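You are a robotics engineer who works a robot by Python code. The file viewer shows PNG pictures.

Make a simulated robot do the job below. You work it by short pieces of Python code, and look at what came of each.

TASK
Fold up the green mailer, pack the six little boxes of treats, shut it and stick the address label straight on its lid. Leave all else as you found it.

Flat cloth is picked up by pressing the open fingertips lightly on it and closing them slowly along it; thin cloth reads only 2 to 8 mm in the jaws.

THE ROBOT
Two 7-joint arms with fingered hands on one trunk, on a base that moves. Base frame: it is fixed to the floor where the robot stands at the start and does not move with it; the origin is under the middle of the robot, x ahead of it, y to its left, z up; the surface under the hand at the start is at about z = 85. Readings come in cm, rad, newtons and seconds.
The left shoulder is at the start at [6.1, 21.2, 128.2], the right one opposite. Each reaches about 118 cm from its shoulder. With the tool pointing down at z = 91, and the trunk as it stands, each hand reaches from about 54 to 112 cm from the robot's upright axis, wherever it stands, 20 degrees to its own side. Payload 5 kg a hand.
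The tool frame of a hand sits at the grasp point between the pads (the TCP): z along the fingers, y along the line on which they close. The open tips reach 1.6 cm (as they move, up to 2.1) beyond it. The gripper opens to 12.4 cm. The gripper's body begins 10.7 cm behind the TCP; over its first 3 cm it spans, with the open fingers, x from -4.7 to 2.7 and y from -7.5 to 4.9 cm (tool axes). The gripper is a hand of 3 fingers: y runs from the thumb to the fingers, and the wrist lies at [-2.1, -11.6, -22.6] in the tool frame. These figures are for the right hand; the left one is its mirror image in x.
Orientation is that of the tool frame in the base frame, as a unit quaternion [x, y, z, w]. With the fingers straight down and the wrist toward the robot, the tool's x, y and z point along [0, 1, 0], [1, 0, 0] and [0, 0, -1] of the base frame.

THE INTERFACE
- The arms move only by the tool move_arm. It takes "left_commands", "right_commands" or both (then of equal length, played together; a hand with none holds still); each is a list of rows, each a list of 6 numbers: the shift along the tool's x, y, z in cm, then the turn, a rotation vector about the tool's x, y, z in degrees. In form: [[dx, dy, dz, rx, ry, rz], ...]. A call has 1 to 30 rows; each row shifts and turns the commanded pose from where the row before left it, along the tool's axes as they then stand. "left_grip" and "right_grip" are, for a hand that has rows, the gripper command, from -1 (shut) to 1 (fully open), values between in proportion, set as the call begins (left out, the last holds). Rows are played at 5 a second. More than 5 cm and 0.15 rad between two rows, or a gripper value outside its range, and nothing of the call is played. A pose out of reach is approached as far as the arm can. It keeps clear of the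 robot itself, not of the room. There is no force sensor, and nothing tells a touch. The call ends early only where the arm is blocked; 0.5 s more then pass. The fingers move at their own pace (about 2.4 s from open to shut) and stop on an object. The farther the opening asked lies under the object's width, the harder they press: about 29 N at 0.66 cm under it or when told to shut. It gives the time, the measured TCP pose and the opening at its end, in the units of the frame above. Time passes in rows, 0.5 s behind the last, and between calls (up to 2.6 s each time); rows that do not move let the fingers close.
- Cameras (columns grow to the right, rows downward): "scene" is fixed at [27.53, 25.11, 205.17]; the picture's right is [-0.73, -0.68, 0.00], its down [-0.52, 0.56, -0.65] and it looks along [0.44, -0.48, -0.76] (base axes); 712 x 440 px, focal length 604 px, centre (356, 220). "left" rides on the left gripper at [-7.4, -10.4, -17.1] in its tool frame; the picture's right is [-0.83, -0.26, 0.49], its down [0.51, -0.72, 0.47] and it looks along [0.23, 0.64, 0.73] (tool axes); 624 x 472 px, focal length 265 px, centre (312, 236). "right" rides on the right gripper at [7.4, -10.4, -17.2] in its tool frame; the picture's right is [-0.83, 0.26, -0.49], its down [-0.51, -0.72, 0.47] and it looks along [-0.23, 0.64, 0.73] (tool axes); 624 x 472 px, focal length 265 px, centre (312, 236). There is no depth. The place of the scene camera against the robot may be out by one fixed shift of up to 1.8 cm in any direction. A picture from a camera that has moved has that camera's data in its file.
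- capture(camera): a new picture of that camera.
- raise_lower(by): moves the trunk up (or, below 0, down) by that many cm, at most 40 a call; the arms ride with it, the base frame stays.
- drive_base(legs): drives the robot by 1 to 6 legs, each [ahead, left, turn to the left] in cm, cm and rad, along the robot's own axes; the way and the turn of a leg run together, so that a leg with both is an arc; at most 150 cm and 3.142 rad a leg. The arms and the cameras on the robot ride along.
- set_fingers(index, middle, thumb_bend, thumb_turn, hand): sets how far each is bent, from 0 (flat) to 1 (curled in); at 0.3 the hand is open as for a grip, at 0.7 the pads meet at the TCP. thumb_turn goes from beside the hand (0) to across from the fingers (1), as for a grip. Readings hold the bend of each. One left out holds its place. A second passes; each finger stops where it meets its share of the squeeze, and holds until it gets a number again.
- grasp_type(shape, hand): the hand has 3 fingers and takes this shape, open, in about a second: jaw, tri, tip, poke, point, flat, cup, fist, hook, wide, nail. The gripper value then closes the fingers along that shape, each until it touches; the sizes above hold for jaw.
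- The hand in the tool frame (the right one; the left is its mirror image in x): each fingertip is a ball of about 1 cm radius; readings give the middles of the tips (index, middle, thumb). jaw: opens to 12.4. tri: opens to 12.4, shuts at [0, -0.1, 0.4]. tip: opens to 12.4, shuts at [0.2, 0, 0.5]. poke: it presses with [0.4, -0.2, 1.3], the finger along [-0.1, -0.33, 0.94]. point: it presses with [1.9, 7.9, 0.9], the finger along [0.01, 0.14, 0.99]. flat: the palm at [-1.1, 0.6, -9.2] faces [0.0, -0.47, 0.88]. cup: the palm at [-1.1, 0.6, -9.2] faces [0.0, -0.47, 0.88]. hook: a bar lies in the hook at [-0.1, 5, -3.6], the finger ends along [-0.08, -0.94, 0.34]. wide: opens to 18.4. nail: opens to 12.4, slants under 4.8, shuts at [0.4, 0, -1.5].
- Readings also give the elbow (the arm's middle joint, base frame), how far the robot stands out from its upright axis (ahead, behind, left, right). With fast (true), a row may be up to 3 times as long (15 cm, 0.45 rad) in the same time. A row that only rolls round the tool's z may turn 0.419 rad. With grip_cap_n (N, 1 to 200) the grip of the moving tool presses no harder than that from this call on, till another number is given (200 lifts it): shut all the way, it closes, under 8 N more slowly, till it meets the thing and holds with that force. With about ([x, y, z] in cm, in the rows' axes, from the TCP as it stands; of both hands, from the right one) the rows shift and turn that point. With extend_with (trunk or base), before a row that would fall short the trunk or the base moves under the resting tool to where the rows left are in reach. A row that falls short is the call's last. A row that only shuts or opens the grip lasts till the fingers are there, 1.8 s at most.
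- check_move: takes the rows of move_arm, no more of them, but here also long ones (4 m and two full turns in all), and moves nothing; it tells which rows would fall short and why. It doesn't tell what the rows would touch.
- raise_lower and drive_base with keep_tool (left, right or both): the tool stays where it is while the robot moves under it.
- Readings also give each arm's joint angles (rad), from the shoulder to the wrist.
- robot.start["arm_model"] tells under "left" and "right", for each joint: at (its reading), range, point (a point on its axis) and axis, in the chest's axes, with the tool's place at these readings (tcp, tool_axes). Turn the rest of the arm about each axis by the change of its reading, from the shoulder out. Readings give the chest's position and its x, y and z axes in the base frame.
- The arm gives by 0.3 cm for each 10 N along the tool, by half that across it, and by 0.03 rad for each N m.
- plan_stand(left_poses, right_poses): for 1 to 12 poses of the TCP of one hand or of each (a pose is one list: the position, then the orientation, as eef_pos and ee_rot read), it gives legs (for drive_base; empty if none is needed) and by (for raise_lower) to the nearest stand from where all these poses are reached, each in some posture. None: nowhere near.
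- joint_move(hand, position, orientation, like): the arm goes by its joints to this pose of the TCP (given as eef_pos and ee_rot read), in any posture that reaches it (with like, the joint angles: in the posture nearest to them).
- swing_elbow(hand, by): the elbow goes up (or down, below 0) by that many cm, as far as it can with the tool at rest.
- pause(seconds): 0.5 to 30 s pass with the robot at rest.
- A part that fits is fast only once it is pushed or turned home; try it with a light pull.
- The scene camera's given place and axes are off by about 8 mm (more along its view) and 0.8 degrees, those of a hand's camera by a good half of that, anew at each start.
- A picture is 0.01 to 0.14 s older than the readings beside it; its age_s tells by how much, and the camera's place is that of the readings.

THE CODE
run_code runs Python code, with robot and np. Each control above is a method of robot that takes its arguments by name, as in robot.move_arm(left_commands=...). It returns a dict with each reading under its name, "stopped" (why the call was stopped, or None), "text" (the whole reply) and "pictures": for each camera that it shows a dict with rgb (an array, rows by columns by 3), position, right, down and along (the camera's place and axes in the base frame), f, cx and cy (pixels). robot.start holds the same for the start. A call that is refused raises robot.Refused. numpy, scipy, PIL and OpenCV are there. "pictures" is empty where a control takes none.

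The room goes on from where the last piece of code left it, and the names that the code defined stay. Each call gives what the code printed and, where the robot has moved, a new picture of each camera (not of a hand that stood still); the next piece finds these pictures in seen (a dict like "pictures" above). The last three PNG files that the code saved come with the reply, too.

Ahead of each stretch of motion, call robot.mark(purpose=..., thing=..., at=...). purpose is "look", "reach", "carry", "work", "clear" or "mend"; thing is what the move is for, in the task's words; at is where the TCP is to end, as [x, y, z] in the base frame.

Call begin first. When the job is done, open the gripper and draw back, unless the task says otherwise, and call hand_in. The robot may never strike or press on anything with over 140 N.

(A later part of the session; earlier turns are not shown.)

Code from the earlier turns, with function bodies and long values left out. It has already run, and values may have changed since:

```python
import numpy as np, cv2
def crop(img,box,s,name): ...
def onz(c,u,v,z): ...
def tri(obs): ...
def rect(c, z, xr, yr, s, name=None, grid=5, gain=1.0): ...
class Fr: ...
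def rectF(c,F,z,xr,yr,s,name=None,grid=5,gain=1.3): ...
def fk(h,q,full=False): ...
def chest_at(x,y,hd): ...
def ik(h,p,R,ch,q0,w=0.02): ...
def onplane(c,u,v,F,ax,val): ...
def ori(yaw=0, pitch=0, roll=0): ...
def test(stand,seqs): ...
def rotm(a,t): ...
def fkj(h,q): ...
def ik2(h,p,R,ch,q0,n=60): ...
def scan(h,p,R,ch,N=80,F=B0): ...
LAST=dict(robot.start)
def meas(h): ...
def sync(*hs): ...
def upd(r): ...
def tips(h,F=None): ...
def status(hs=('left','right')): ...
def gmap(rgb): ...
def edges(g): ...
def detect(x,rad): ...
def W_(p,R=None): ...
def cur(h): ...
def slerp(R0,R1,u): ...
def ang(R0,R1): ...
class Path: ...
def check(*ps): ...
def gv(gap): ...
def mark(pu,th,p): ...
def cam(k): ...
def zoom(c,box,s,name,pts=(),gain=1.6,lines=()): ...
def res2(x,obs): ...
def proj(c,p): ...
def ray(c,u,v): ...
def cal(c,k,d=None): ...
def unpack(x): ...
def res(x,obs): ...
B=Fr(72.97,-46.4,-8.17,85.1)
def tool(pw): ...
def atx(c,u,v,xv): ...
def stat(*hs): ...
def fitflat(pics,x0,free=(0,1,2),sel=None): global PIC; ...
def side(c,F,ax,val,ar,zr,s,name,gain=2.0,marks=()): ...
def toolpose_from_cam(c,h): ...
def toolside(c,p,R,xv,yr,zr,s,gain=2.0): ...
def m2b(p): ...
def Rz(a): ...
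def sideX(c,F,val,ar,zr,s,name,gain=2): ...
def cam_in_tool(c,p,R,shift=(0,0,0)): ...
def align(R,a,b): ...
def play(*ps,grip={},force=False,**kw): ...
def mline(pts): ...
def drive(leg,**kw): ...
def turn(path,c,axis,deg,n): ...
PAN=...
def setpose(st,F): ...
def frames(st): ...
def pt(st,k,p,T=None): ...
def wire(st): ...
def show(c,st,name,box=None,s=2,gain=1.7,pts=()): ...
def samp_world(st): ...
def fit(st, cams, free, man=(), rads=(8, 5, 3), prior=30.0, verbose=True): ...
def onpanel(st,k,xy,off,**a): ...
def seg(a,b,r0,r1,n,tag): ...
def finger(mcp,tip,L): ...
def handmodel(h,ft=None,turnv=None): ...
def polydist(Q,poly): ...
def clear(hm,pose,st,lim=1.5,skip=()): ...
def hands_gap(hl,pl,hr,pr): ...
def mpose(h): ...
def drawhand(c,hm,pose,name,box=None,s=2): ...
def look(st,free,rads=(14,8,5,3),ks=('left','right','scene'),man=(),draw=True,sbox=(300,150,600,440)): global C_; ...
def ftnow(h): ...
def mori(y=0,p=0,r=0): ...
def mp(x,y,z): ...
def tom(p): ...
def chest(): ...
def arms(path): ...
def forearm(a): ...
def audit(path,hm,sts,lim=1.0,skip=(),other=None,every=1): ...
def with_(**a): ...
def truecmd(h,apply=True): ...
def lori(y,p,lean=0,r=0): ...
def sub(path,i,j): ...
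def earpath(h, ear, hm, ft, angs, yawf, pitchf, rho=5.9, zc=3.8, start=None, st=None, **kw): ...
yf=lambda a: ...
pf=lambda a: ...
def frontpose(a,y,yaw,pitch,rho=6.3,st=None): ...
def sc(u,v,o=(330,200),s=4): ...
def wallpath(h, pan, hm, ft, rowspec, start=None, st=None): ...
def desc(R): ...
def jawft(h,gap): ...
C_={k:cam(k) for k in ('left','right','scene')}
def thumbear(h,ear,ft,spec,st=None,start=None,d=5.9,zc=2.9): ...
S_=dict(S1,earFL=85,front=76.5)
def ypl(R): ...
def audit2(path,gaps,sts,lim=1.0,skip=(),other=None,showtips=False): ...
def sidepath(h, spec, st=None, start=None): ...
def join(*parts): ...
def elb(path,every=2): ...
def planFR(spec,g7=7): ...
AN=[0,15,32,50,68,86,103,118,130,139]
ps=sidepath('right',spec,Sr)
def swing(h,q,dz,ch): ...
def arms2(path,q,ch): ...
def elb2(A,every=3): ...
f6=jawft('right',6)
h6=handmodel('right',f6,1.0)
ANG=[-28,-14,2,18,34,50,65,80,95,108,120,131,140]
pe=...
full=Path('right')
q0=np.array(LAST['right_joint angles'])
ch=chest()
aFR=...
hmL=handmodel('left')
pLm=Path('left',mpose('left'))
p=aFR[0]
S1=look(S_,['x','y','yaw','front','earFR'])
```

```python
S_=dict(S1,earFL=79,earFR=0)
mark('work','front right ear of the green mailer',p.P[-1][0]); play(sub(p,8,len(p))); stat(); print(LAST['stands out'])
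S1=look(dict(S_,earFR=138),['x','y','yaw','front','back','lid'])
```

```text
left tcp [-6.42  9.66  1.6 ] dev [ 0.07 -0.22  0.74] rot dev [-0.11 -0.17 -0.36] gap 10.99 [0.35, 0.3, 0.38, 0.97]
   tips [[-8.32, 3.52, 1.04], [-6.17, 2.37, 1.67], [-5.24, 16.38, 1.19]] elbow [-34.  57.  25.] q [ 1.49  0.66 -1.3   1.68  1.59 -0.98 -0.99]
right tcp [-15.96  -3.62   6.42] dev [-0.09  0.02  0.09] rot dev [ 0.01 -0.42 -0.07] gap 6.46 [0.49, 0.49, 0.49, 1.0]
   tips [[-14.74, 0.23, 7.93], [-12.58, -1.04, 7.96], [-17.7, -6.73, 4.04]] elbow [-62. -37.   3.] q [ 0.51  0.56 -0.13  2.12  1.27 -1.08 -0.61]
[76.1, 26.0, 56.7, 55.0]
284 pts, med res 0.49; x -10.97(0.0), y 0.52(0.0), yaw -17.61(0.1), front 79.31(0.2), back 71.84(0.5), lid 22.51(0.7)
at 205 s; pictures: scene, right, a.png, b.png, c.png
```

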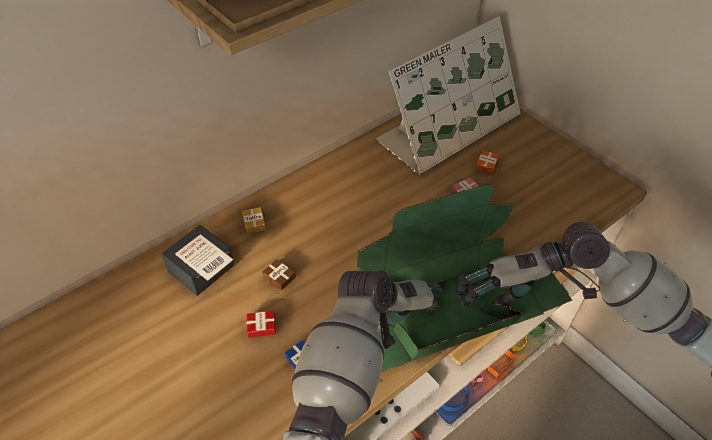

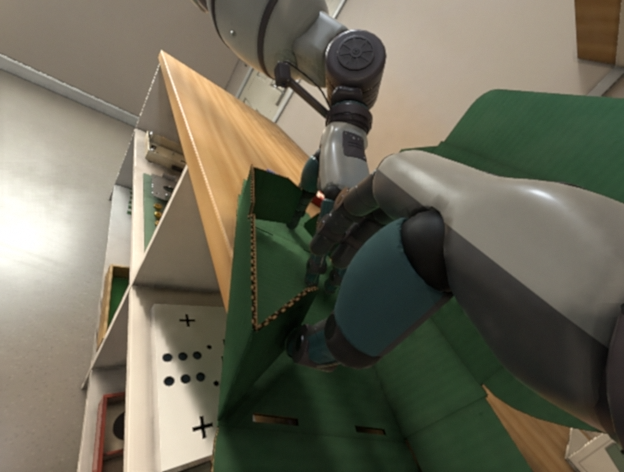

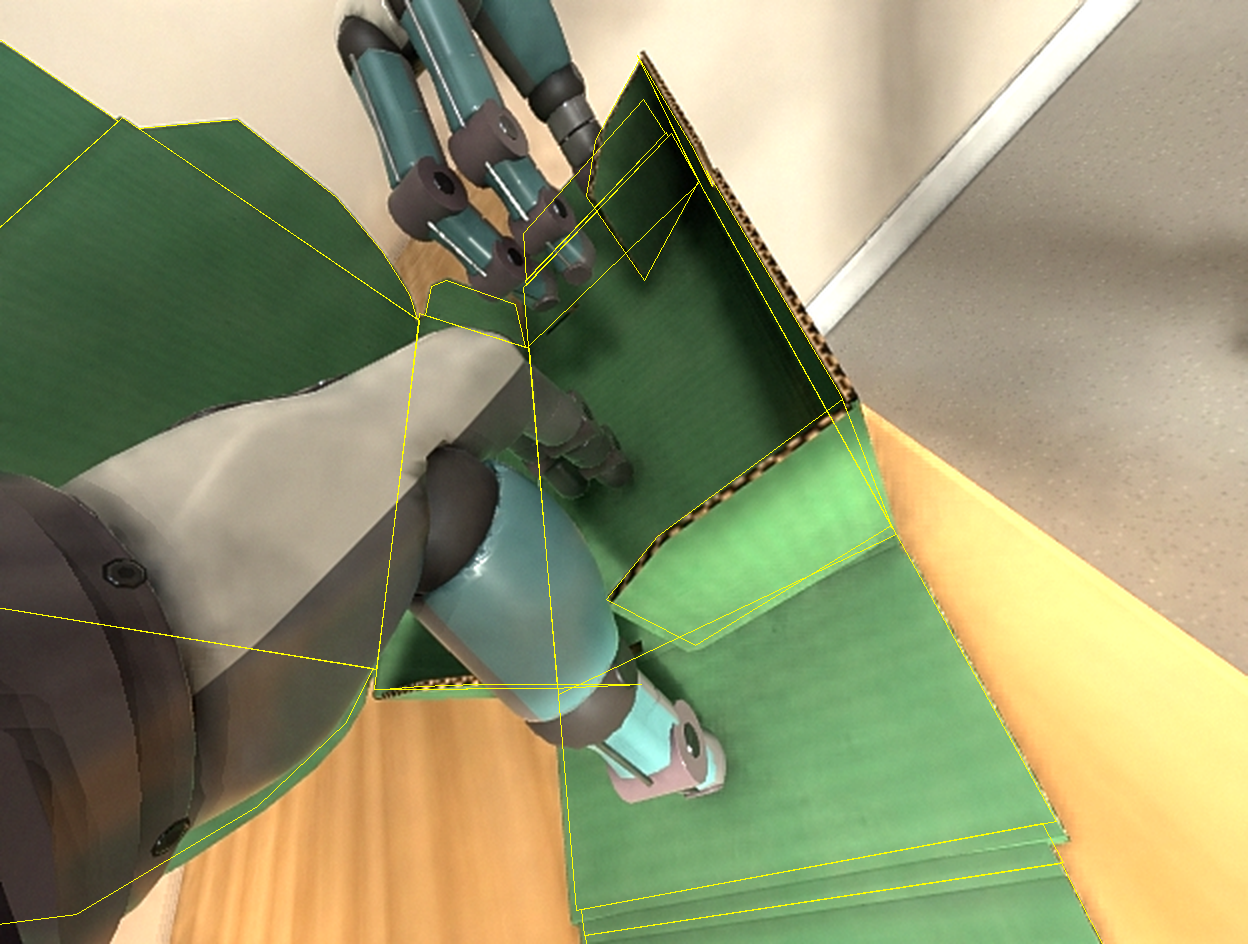

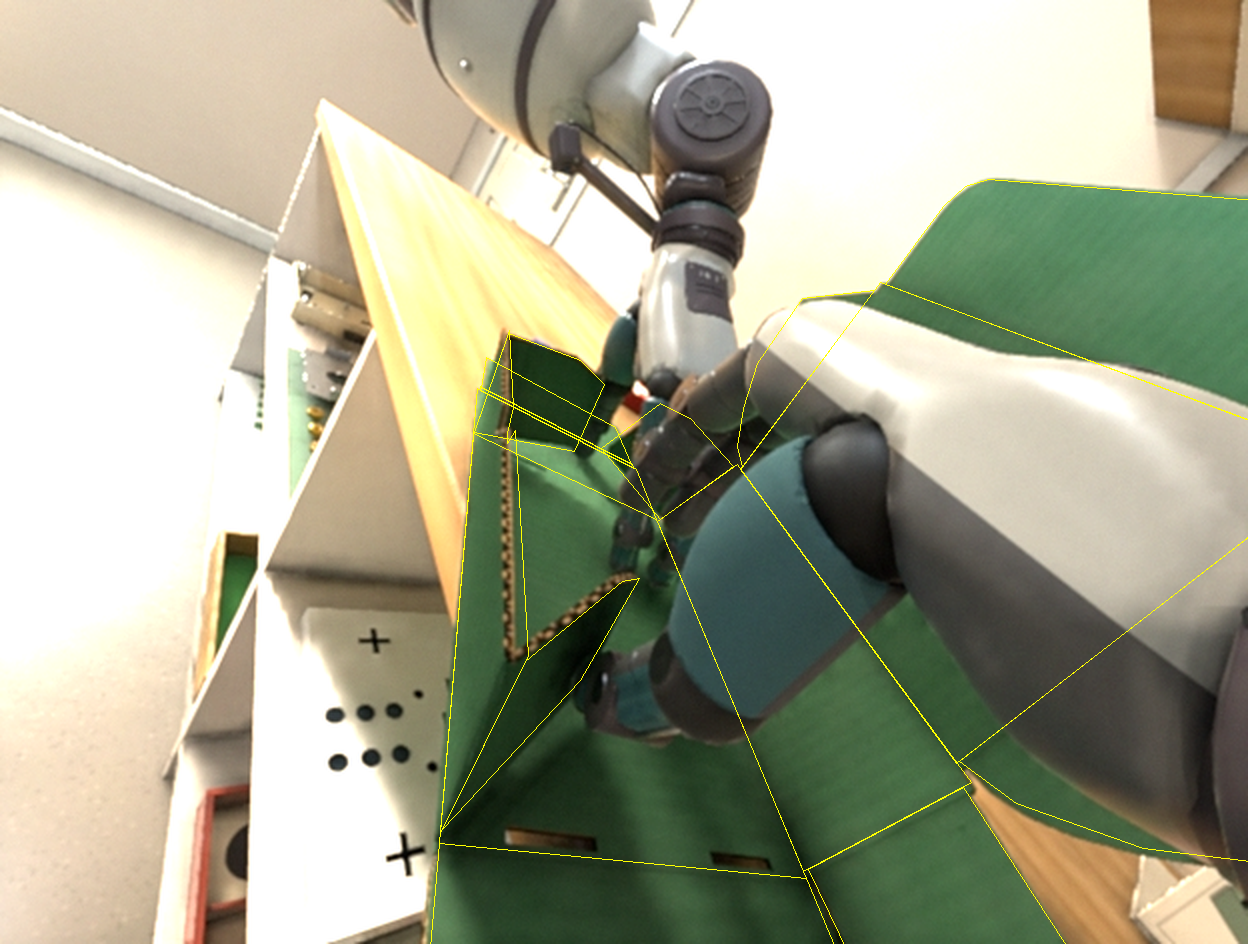

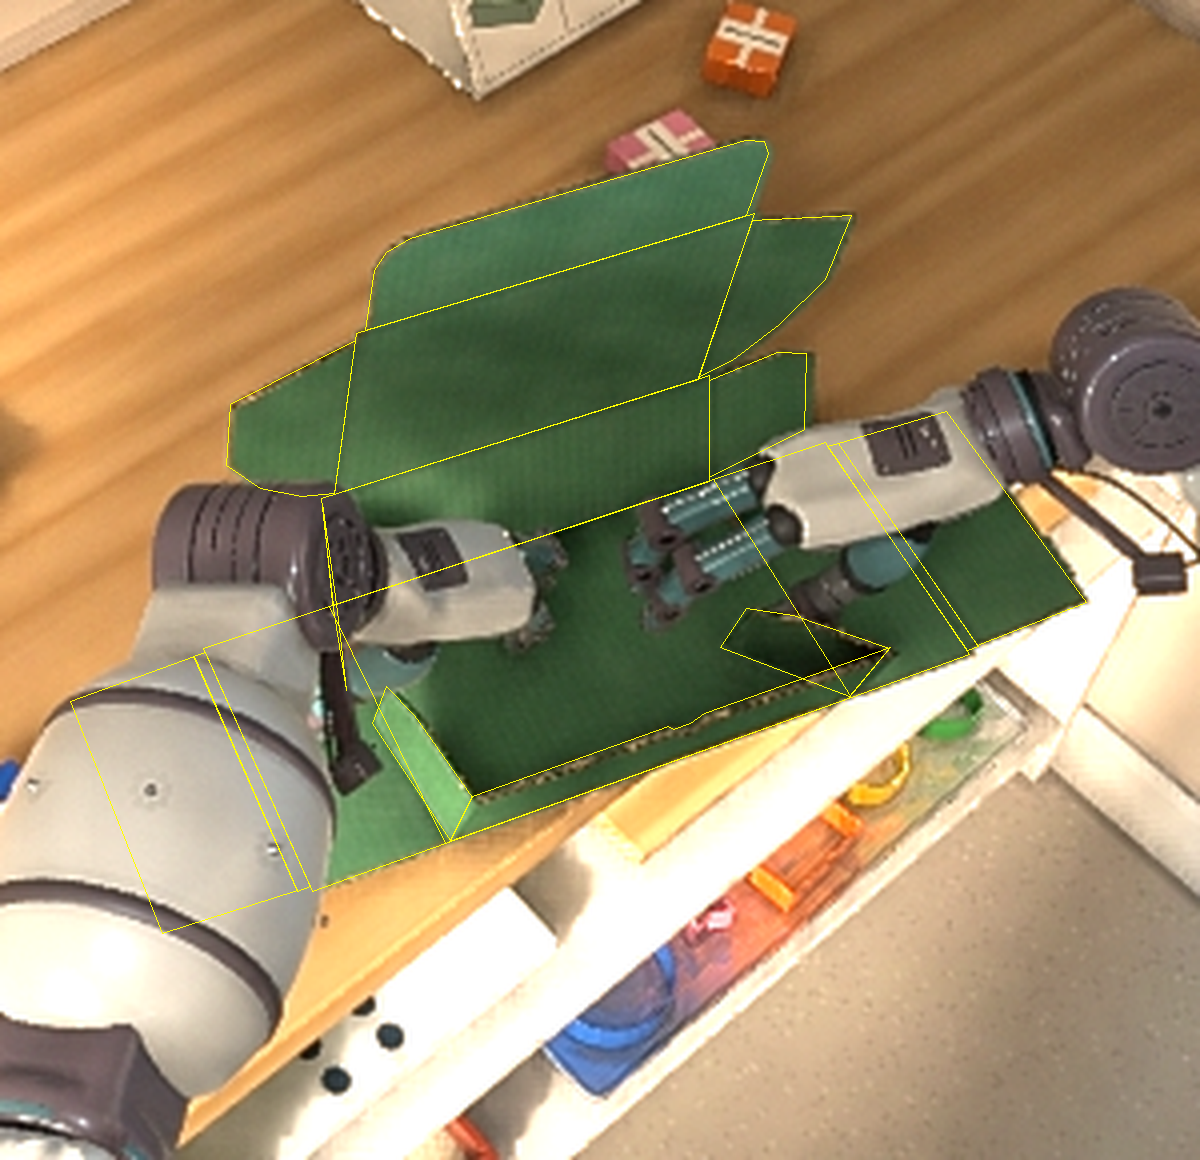

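```python
S_=dict(S_,earFR=138,x=-11.08,y=0.42,yaw=-17.64,front=78); Sa=dict(S_,earFR=80)
f65=jawft('right',6.5); h65=handmodel('right',f65,1.0); fm=f65[:2].mean(0)
ANG=[-26,-12,3,18,34,50,65,80,95,108,120,131,140]
pe,ste=earpath('right','earBR',h65,f65,ANG,lambda a:np.interp(a,[-25,40,140],[90,86,52]),lambda a:np.interp(a,[0,140],[15,12]),zc=3.9,st=Sa)
print('start tips',tom(f65@pe.P[1][1].T+pe.P[1][0]).round(1))
pR=Path('right'); sts=[S_]
for q,yw,pi,a in [((-2.6,-10.8,4.0),79,27,116),((-1.2,-13.8,4.0),81,26,90),((0.2,-17.6,3.8),83,24,80),((1.8,-21.6,3.6),85,22,80),((3.9,-25.6,3.3),87,20,80),((6.4,-29.0,3.0),89,18,80),((9.4,-30.9,2.7),90,16,80),((12.2,-30.6,2.3),90,15,80)]:
    pR.to(mp(*q),mori(yw,pi),about=f65[2],n=1); sts.append(dict(S_,earFR=a))
n0=len(pR); pR.to(pe.P[1][0],pe.P[1][1],n=2); sts+=[Sa,Sa]; pR.P+=pe.P[2:]; sts+=ste[2:]
hmL=handmodel('left'); pLm=Path('left',mpose('left'))
audit2(pR,[6.5],sts,1.0,other=(hmL,pLm),showtips=True); check(pR)
```

```text
start tips [[ 12.7 -17.    2.7]
 [ 15.1 -16.9   2.7]
 [ 13.5 -25.2   0.6]]
0  el [-62. -38.   3.] m0.40     earFR/thumbT -0.1 earFR/thumb3 0.5 [[-3.3, -1.3, 7.9], [-0.9, -1.8, 7.9], [-4.2, -8.8, 4.0]]
1  el [-61. -39.   4.] m0.45     earFR/thumbT 0.1 earFR/thumb3 0.9 [[-2.0, -3.2, 7.7], [0.5, -3.6, 7.7], [-2.6, -10.8, 4.0]]
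2  el [-61. -41.   5.] m0.49     earFR/thumbT 0.2 [[-0.8, -6.1, 7.6], [1.6, -6.4, 7.6], [-1.2, -13.8, 4.0]]
3  el [-61. -42.   7.] m0.55      [[0.3, -9.8, 7.1], [2.8, -10.0, 7.1], [0.2, -17.6, 3.8]]
4  el [-61. -44.   8.] m0.61      [[1.7, -13.7, 6.7], [4.1, -13.8, 6.6], [1.8, -21.6, 3.6]]
5  el [-60. -46.  10.] m0.68      [[3.5, -17.6, 6.1], [5.9, -17.6, 6.1], [3.9, -25.6, 3.3]]
6  el [-59. -47.  11.] m0.61  tab thumbT 1.9    [[5.7, -20.9, 5.5], [8.2, -20.9, 5.5], [6.4, -29.0, 3.0]]
7  el [-56. -47.  12.] m0.56  tab thumbT 1.7    [[8.6, -22.7, 4.9], [11.0, -22.7, 4.9], [9.4, -30.9, 2.7]]
8  el [-54. -46.  13.] m0.54  tab thumbT 1.2   earBR/index2 0.9 earBR/index3 0.9 [[11.4, -22.4, 4.4], [13.8, -22.3, 4.3], [12.2, -30.6, 2.3]]
9  el [-52. -45.  12.] m0.56  tab thumbT 0.4   earBR/index2 -0.5 earBR/index3 -0.5 earBR/indexT 0.1 [[12.0, -19.7, 3.6], [14.5, -19.6, 3.5], [12.8, -27.9, 1.5]]
10  el [-51. -43.  11.] m0.58  tab thumbT -0.4   earBR/index2 0.3 earBR/index1 0.4 earBR/index3 0.9 [[12.7, -17.0, 2.7], [15.1, -16.9, 2.7], [13.5, -25.2, 0.6]]
11  el [-52. -44.  11.] m0.59  tab thumbT -0.1   earBR/index2 -1.1 earBR/index3 -0.5 earBR/indexT 0.1 earBR/index1 0.3 [[11.6, -17.9, 3.1], [14.0, -17.8, 3.0], [12.3, -26.1, 1.0]]
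12  el [-54. -45.  11.] m0.61  tab thumbT 0.4   earBR/index2 -1.0 earBR/index3 -0.7 earBR/indexT 0.1 earBR/index1 0.4 [[10.2, -18.5, 3.5], [12.6, -18.5, 3.5], [10.7, -26.7, 1.5]]
13  el [-56. -45.  11.] m0.62  tab thumbT 1.0   earBR/index2 -0.9 earBR/index3 -0.8 earBR/indexT 0.1 earBR/index1 0.5 [[8.7, -18.5, 4.0], [11.1, -18.5, 4.0], [9.1, -26.7, 2.0]]
14  el [-57. -46.  11.] m0.64  tab thumbT 1.5   earBR/index2 -0.9 earBR/index3 -0.9 earBR/indexT 0.1 earBR/index1 0.7 flapR/middle1 0.7 flapR/middle2 0.7 [[7.1, -18.0, 4.5], [9.6, -18.1, 4.5], [7.4, -26.3, 2.6]]
15  el [-59. -46.  11.] m0.69     earBR/index2 -0.9 earBR/index3 -0.9 earBR/indexT 0.1 earBR/index1 0.8 earBR/middle2 0.8 earBR/middle3 0.8 flapR/middle1 1.0 flapR/middle2 1.0 [[5.8, -17.2, 5.0], [8.2, -17.4, 4.9], [5.5, -25.5, 3.1]]
16  el [-60. -46.  11.] m0.60     earBR/index2 -0.8 earBR/index3 -0.8 earBR/indexT 0.1 earBR/middle2 0.6 earBR/middle3 0.6 earBR/index1 0.9 [[4.7, -16.0, 5.3], [7.2, -16.5, 5.3], [3.8, -24.3, 3.4]]
17  el [-61. -46.  10.] m0.53     earBR/index2 -0.7 earBR/index3 -0.7 earBR/indexT 0.1 earBR/middle2 0.3 earBR/middle3 0.3 [[4.0, -14.7, 5.6], [6.4, -15.3, 5.5], [2.3, -22.8, 3.7]]
18  el [-61. -46.   9.] m0.47     earBR/index2 -0.6 earBR/index3 -0.6 earBR/middle2 0.0 earBR/middle3 0.0 earBR/indexT 0.1 earBR/middleT 0.8 [[3.7, -13.1, 5.7], [6.0, -14.0, 5.6], [1.3, -21.1, 3.9]]
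19  el [-61. -45.   9.] m0.43     earBR/index2 -0.4 earBR/index3 -0.4 earBR/middle2 -0.2 earBR/middle3 -0.2 earBR/indexT 0.1 earBR/middleT 0.4 [[3.7, -11.8, 5.7], [5.9, -12.8, 5.6], [0.7, -19.5, 3.9]]
20  el [-61. -44.   8.] m0.40     earBR/middle2 -0.4 earBR/middle3 -0.4 earBR/index2 -0.3 earBR/index3 -0.3 earBR/indexT 0.1 earBR/middleT 0.1 [[4.0, -10.5, 5.6], [6.1, -11.8, 5.5], [0.4, -18.1, 3.9]]
21  el [-61. -42.   6.] m0.36     earBR/middle2 -0.4 earBR/middle3 -0.4 earBR/index2 0.1 earBR/index3 0.1 earBR/middleT 0.1 earBR/indexT 0.3 [[3.0, -8.7, 5.3], [5.0, -10.0, 5.2], [-1.1, -16.0, 3.6]]
22  el [-61. -41.   6.] m0.35     earBR/middle2 -0.3 earBR/middle3 -0.3 earFR/thumbT -0.0 earBR/middleT 0.1 earBR/index2 0.4 earBR/index3 0.4 earFR/thumb3 0.5 earBR/indexT 0.6 [[3.5, -7.9, 5.1], [5.4, -9.3, 5.1], [-1.0, -14.9, 3.5]]
22 rows; every row is in reach
right fingertips at the last pose, as now bent (base frame): [[61.8, -52.9, 90.2], [62.9, -55.2, 90.2], [54.7, -57.4, 88.5]]
at 208 s; pictures: scene
```

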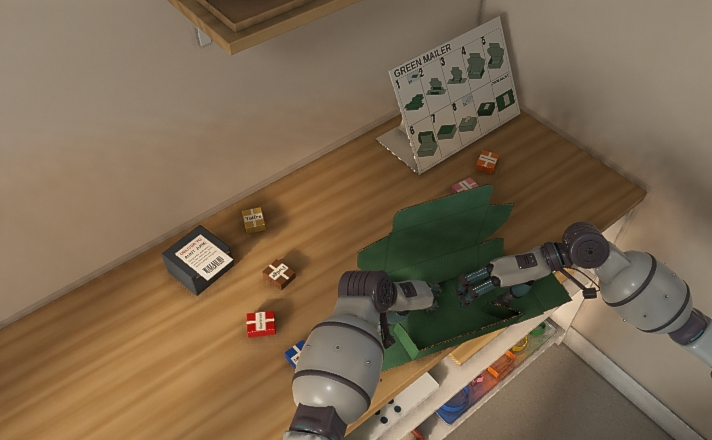

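```python
def pgap(hm,pose,st,k):
    C,r,tag=hm; Q=C@pose[1].T+pose[0]; T=frames(st); d=polydist((Q-T[k][1])@T[k][0],PAN[k][3])-r-0.08; j=d.argmin(); return d[j],tag[j]
def touch(hm,pose,st,k,want=0.05):
    n=-frames(st)[k][0][:,2]; p,R=pose
    for s in np.arange(3,-1.5,-0.03):
        d,tg=pgap(hm,(p+s*n,R),st,k)
        if d<=want: return (p+s*n,R),s,tg
    return pose,None,None
pR=Path('right'); sts=[S_]
for q,yw,pi,ln,a in [((-2.6,-10.8,4.0),79,27,0,116),((-1.2,-13.8,4.0),81,26,0,90),((0.2,-17.6,3.8),83,24,-1,80),((1.8,-21.6,3.6),85,22,-3,80),((3.9,-25.6,3.3),87,20,-5,80),((6.6,-29.0,3.0),89,18,-7,80),((9.9,-30.9,2.7),90,16,-9,80),((12.9,-30.3,2.4),90,15,-11,80),((13.6,-28.0,2.2),90,14,-12,80)]:
    pR.to(mp(*q),lori(yw,pi,ln),about=f65[2],n=1); sts.append(dict(S_,earFR=a))
n0=len(pR)
for a,yw,pi,ln,zc in [(-12,90,14,-12,4.7),(4,90,14,-11,4.3),(20,89,15,-9,3.9),(36,88,16,-6,3.5),(52,86,17,-3,3.2),(68,84,18,0,3.0),(84,80,18,0,2.8),(99,76,18,0,2.8),(112,72,18,0,2.8),(123,69,17,0,2.8),(133,67,16,0,2.9),(140,66,16,0,3.0)]:
    s=dict(Sa,earBR=a); R=lori(yw,pi,ln); Rp,tp=frames(s)['earBR']; n=-Rp[:,2]
    i=int(np.argmin(f65[:2]@R.T@n)); other=-(f65[1-i]-f65[i])@R.T@Rp[:,1]
    q=pt(s,'earBR',(8.15+zc,-(12.5+5.8-max(0,other)*0.35),-1.15)); pose,sh,tg=touch(h65,(q-R@f65[i],R),s,'earBR'); print(a,round(sh,2),tg)
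    pR.P.append(pose); sts.append(s)
audit2(pR,[6.5],sts,1.0,other=(hmL,pLm),showtips=True); check(pR)
```

```text
-12 0.15 index2
4 0.51 index2
20 0.81 index2
36 0.96 index2
52 0.93 index2
68 0.72 index2
84 0.57 index2
99 0.39 index2
112 0.36 middle2
123 0.27 middle2
133 0.21 middle2
140 0.12 middle2
0  el [-62. -38.   3.] m0.40     earFR/thumbT -0.1 earFR/thumb3 0.5 [[-3.3, -1.3, 7.9], [-0.9, -1.8, 7.9], [-4.2, -8.8, 4.0]]
1  el [-61. -39.   4.] m0.45     earFR/thumbT 0.1 earFR/thumb3 0.9 [[-2.0, -3.2, 7.7], [0.5, -3.6, 7.7], [-2.6, -10.8, 4.0]]
2  el [-61. -41.   5.] m0.49     earFR/thumbT 0.2 [[-0.8, -6.1, 7.6], [1.6, -6.4, 7.6], [-1.2, -13.8, 4.0]]
3  el [-61. -42.   7.] m0.55      [[0.4, -9.8, 7.1], [2.8, -10.0, 7.1], [0.2, -17.6, 3.8]]
4  el [-60. -44.   8.] m0.63      [[1.8, -13.7, 6.7], [4.3, -13.8, 6.5], [1.8, -21.6, 3.6]]
5  el [-59. -45.  10.] m0.63      [[3.7, -17.6, 6.1], [6.2, -17.6, 5.9], [3.9, -25.6, 3.3]]
6  el [-57. -46.  12.] m0.54  tab thumbT 1.9    [[6.2, -20.9, 5.6], [8.7, -20.9, 5.2], [6.6, -29.0, 3.0]]
7  el [-53. -46.  13.] m0.47  tab thumbT 1.7    [[9.4, -22.7, 5.0], [11.8, -22.7, 4.6], [9.9, -30.9, 2.7]]
8  el [-50. -45.  14.] m0.43  tab thumbT 1.3    [[12.5, -22.1, 4.6], [14.9, -22.0, 4.1], [12.9, -30.3, 2.4]]
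9  el [-48. -43.  14.] m0.43  tab thumbT 1.2   earBR/index3 0.9 earBR/indexT 1.0 [[13.2, -19.8, 4.3], [15.6, -19.7, 3.7], [13.6, -28.0, 2.2]]
10  el [-48. -43.  13.] m0.45  tab thumbT 0.7   earBR/index2 0.0 earBR/index3 0.0 earBR/indexT 0.2 [[11.9, -17.8, 3.8], [14.3, -17.7, 3.3], [12.3, -26.0, 1.7]]
11  el [-50. -44.  13.] m0.47  tab thumbT 0.7   earBR/index2 0.0 earBR/index3 0.2 earBR/indexT 0.6 earBR/index1 1.0 [[10.7, -18.4, 3.8], [13.1, -18.3, 3.3], [11.1, -26.7, 1.7]]
12  el [-52. -45.  12.] m0.52  tab thumbT 0.6   earBR/index2 0.0 earBR/index3 0.3 earBR/index1 0.7 earBR/indexT 0.9 [[9.2, -18.6, 3.8], [11.6, -18.6, 3.4], [9.6, -26.8, 1.7]]
13  el [-55. -45.  11.] m0.58  tab thumbT 0.6   earBR/index2 0.0 earBR/index3 0.3 innerR/thumbT 0.5 earBR/index1 0.6 [[7.6, -18.4, 4.0], [10.1, -18.5, 3.7], [7.9, -26.6, 1.7]]
14  el [-58. -46.  11.] m0.65  tab thumbT 0.7   earBR/index2 0.0 earBR/index3 0.2 earBR/index1 0.6 innerR/thumbT 0.6 [[6.0, -17.7, 4.2], [8.5, -17.8, 4.0], [6.2, -25.9, 1.8]]
15  el [-60. -46.  10.] m0.69  tab thumbT 0.8   earBR/index2 0.0 earBR/index3 0.0 earBR/index1 0.6 innerR/thumbT 0.7 earBR/indexT 0.8 [[4.6, -16.4, 4.4], [7.1, -16.6, 4.4], [4.6, -24.5, 1.9]]
16  el [-61. -45.   9.] m0.62  tab thumbT 0.9   earBR/index2 0.0 earBR/index3 0.0 earBR/indexT 0.6 earBR/middle2 0.6 earBR/middle3 0.6 earBR/index1 0.8 innerR/thumbT 0.8 [[3.7, -14.8, 4.5], [6.1, -15.2, 4.5], [3.1, -22.9, 2.0]]
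17  el [-62. -45.   9.] m0.56  tab thumbT 1.1   earBR/index2 0.0 earBR/index3 0.0 earBR/middle2 0.1 earBR/middle3 0.1 earBR/indexT 0.5 earBR/middleT 0.6 innerR/thumbT 0.9 spineR/thumbT 0.9 [[3.4, -13.1, 4.6], [5.7, -13.6, 4.6], [2.2, -21.2, 2.1]]
18  el [-63. -44.   8.] m0.48  tab thumbT 0.8   earBR/middle2 0.0 earBR/middle3 0.0 earBR/index2 0.4 earBR/index3 0.4 earBR/middleT 0.4 earBR/indexT 0.6 sideR/thumbT 0.7 [[1.7, -11.3, 4.4], [4.1, -12.0, 4.4], [0.0, -19.3, 1.9]]
19  el [-63. -44.   7.] m0.46  tab thumbT 0.9   earBR/middle2 0.0 earBR/middle3 0.0 earBR/middleT 0.3 earBR/index2 0.7 earBR/index3 0.7 sideR/thumbT 0.7 earBR/indexT 0.9 [[2.0, -10.2, 4.3], [4.3, -11.0, 4.3], [-0.1, -18.0, 2.0]]
20  el [-62. -43.   7.] m0.45  tab thumbT 1.0   earBR/middle2 0.0 earBR/middle3 0.0 earBR/middleT 0.3 sideR/thumbT 0.9 [[2.4, -9.2, 4.3], [4.7, -10.1, 4.3], [-0.0, -17.0, 2.1]]
21  el [-61. -43.   7.] m0.45  tab thumbT 1.0   earBR/middle2 0.0 earBR/middle3 0.0 earBR/middleT 0.2 sideR/thumbT 0.8 [[2.8, -8.5, 4.3], [5.1, -9.4, 4.3], [0.2, -16.3, 2.1]]
21 rows; every row is in reach
right fingertips at the last pose, as now bent (base frame): [[60.9, -53.2, 89.4], [62.5, -55.1, 89.4], [55.2, -59.2, 87.1]]
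at 210 s; pictures: scene
```

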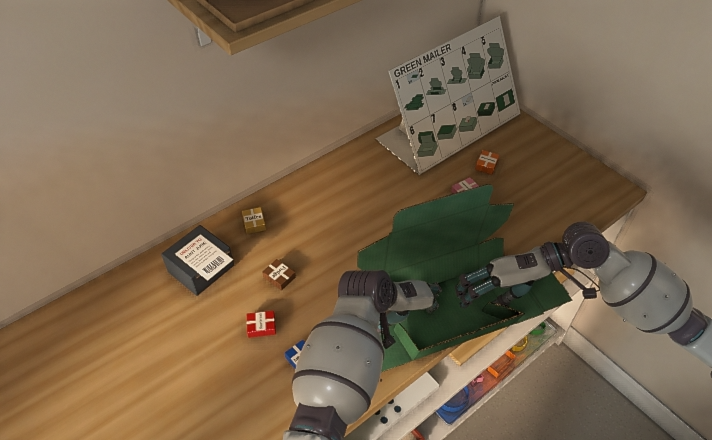

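```python
for i in range(9,len(pR.P)): pR.P[i]=(pR.P[i][0]+[0,0,0.2],pR.P[i][1])
pR.P[17]=(pR.P[17][0]+Rz(S_['yaw'])@[-0.8,0.15,0],pR.P[17][1]); pR.P[16]=(pR.P[16][0]+Rz(S_['yaw'])@[-0.35,0.15,0],pR.P[16][1])
mark('reach','back right ear of the green mailer',pR.P[9][0]); play(sub(pR,0,9))
assert B.l(np.array(LAST['right_elbow']))[1]>-51
mark('work','back right ear of the green mailer',pR.P[-1][0]); play(sub(pR,9,len(pR))); stat(); print(LAST['stands out'])
S1=look(dict(S_,earFR=80,earBR=138),['x','y','yaw','front','back','lid'])
```

```text
left tcp [-6.38  9.9   1.68] dev [0.11 0.03 0.82] rot dev [ 0.19 -0.06  0.12] gap 10.9 [0.34, 0.3, 0.38, 0.97]
   tips [[-8.4, 3.53, 1.19], [-6.08, 2.62, 1.71], [-5.42, 16.79, 1.37]] elbow [-35.  57.  25.] q [ 1.49  0.66 -1.31  1.68  1.59 -0.98 -0.98]
right tcp [-13.12 -12.05   3.8 ] dev [-0.02  0.16  0.04] rot dev [ 0.05 -0.09  0.25] gap 6.76 [0.49, 0.47, 0.49, 1.0]
   tips [[-10.96, -8.4, 4.59], [-9.0, -9.61, 4.49], [-15.88, -15.07, 2.15]] elbow [-61. -42.   6.] q [ 0.55  0.67 -0.13  2.06  1.12 -1.14 -0.41]
[76.0, 26.0, 56.7, 59.7]
143 pts, med res 0.90; x -10.88(0.0), y 1.89(0.1), yaw -18.93(0.1), front 74.94(0.3), back 84.52(1.1), lid -4.87(1.7)
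at 219 s; pictures: scene, right, a.png, b.png, c.png
```

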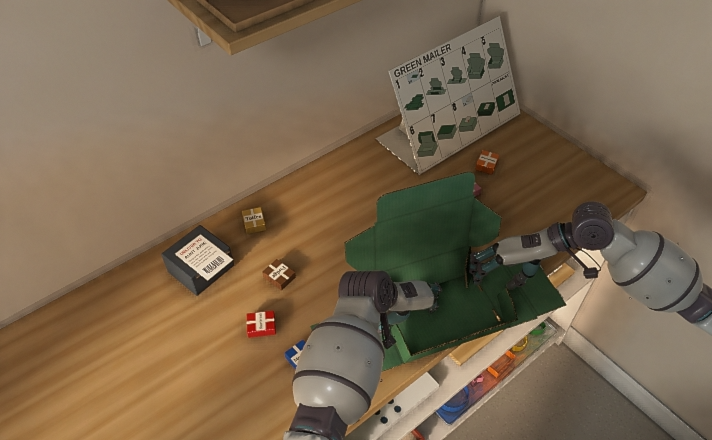

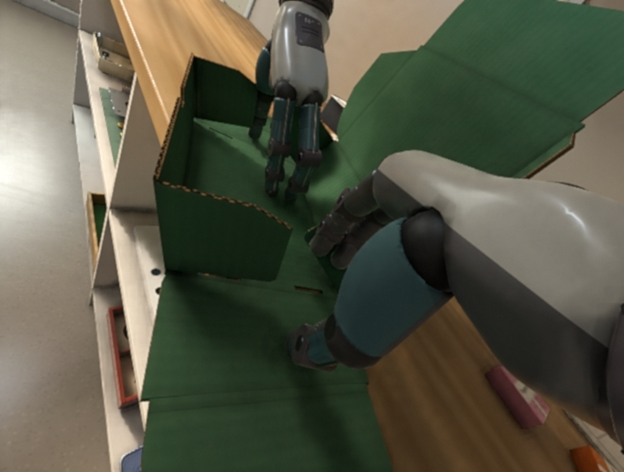

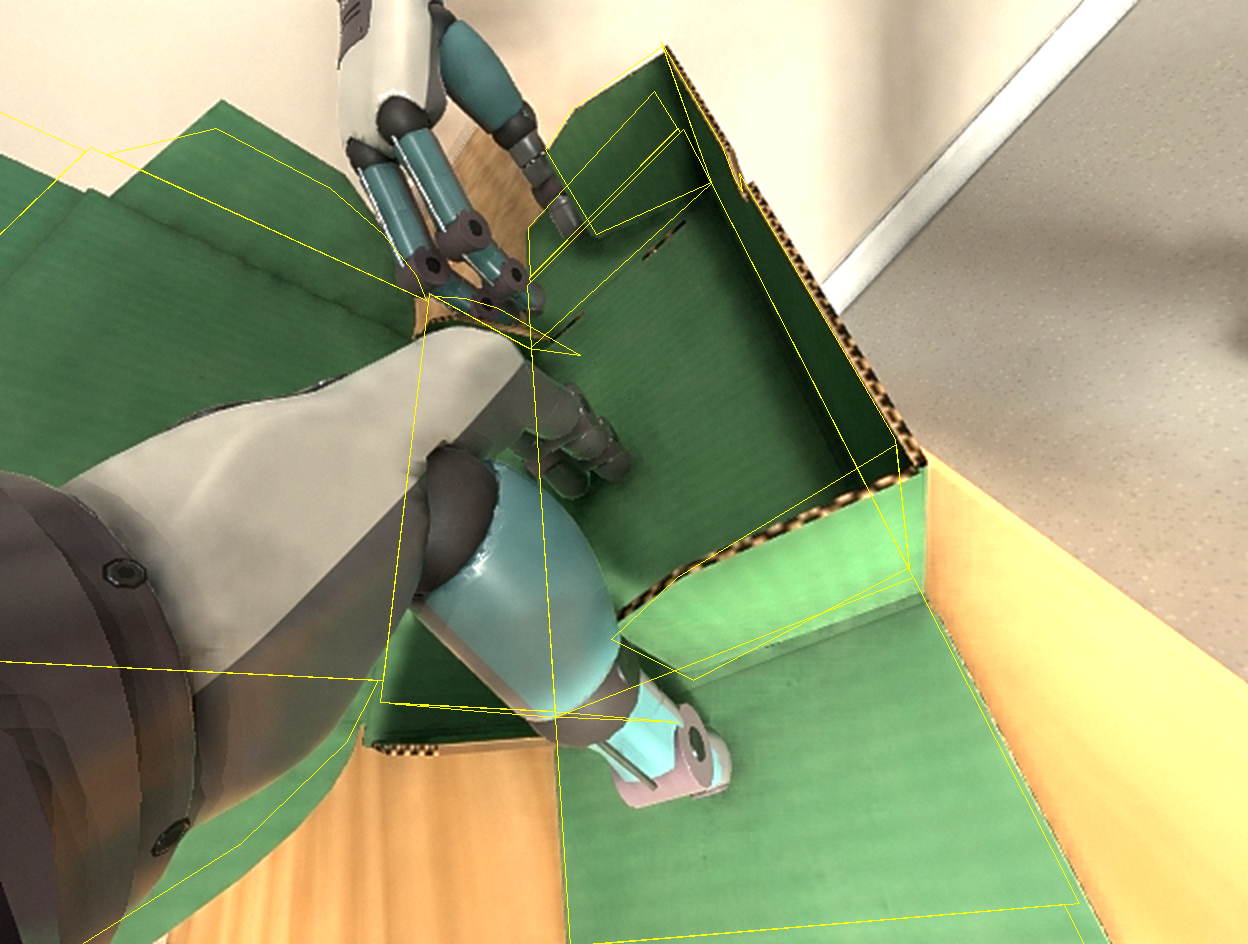

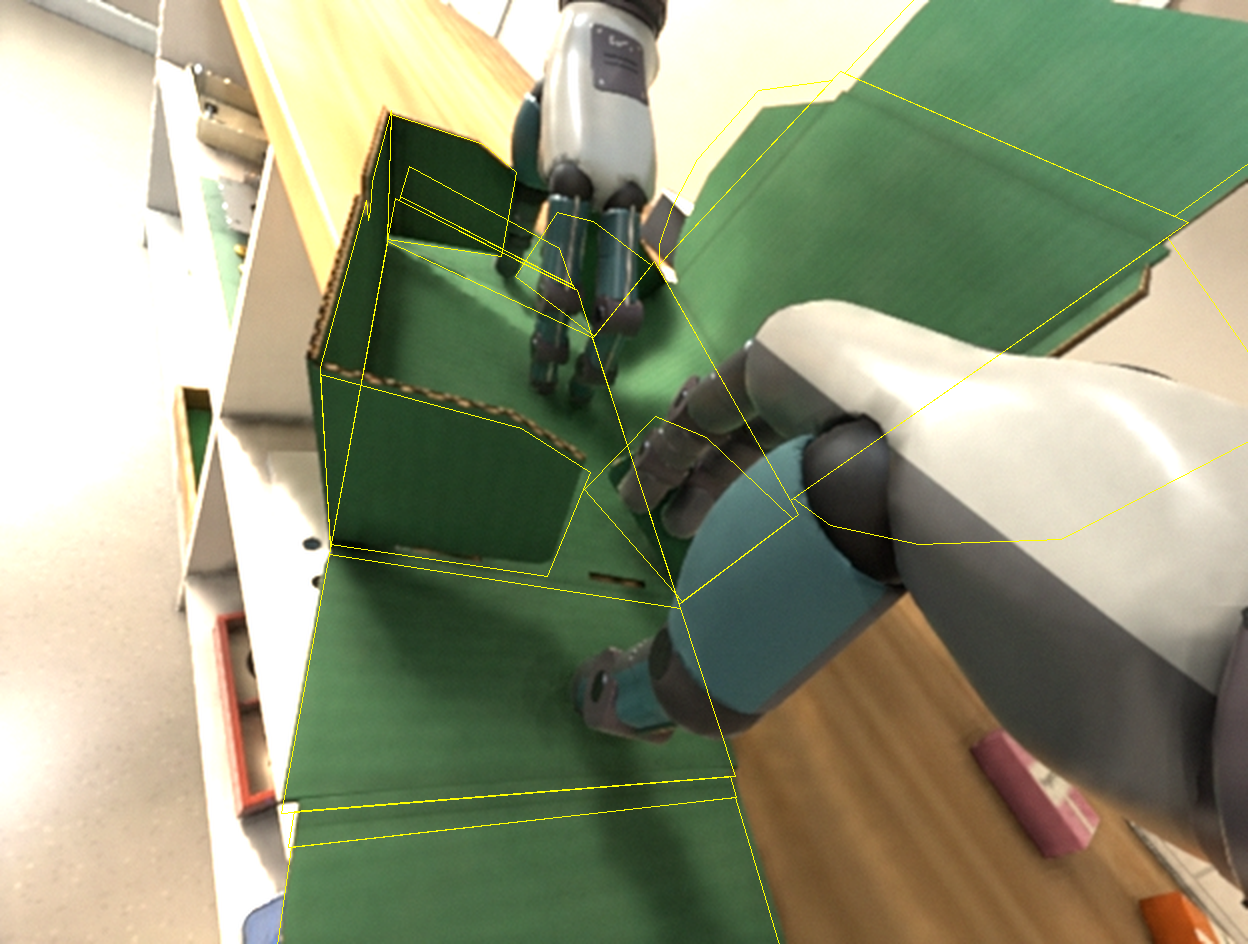

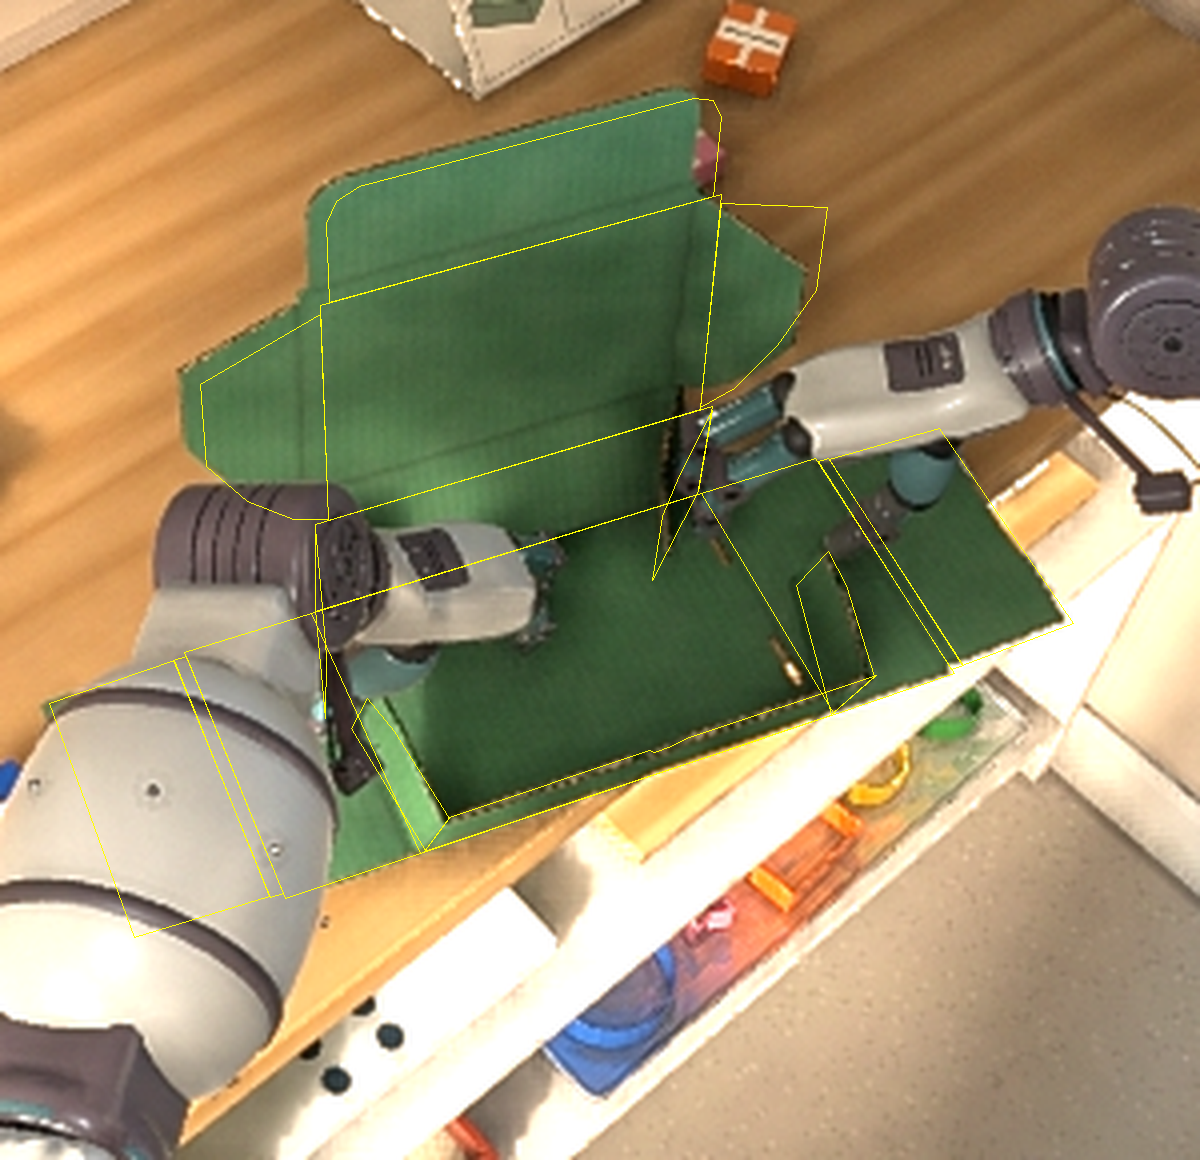

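```python
c=C_['scene']; u=lambda a,b:np.array([300+a/4,150+b/4])
man=[(c,'lid',(32,11.7),u(298,300)),(c,'lid',(32,-11.7),u(692,185)),(c,'lid',(16.05,-11.7),u(680,388)),(c,'flapR',(28.9,-18.55),u(806,268)),(c,'flapL',(28.9,18.55),u(182,375))]
s=dict(S1,y=2.3,back=65,lid=10,flapR=40,earFR=80,earBR=125)
s=fit(s,list(C_.values()),['back','lid','flapR'],man=man,rads=(0,))
s=fit(s,list(C_.values()),['x','y','yaw','front','back','lid','flapR','flapL','tuck','earFR'],man=man,rads=(10,6,3))
show(C_['left'],s,'a.png'); show(C_['right'],s,'b.png'); show(C_['scene'],s,'c.png',(300,150,600,440),4); S1=s
```

```text
0 pts, med res 1.06; back 64.99(2.0), lid 17.75(2.9), flapR 54.11(3.3)
236 pts, med res 0.71; x -10.75(0.0), y 2.49(0.0), yaw -18.63(0.0), front 75.74(0.2), back 63.87(0.3), lid 19.70(0.5), flapR 55.11(0.4), flapL 2.06(0.7), tuck -1.93(0.9), earFR 82.64(3.4)
at 219 s; pictures: a.png, b.png, c.png
```

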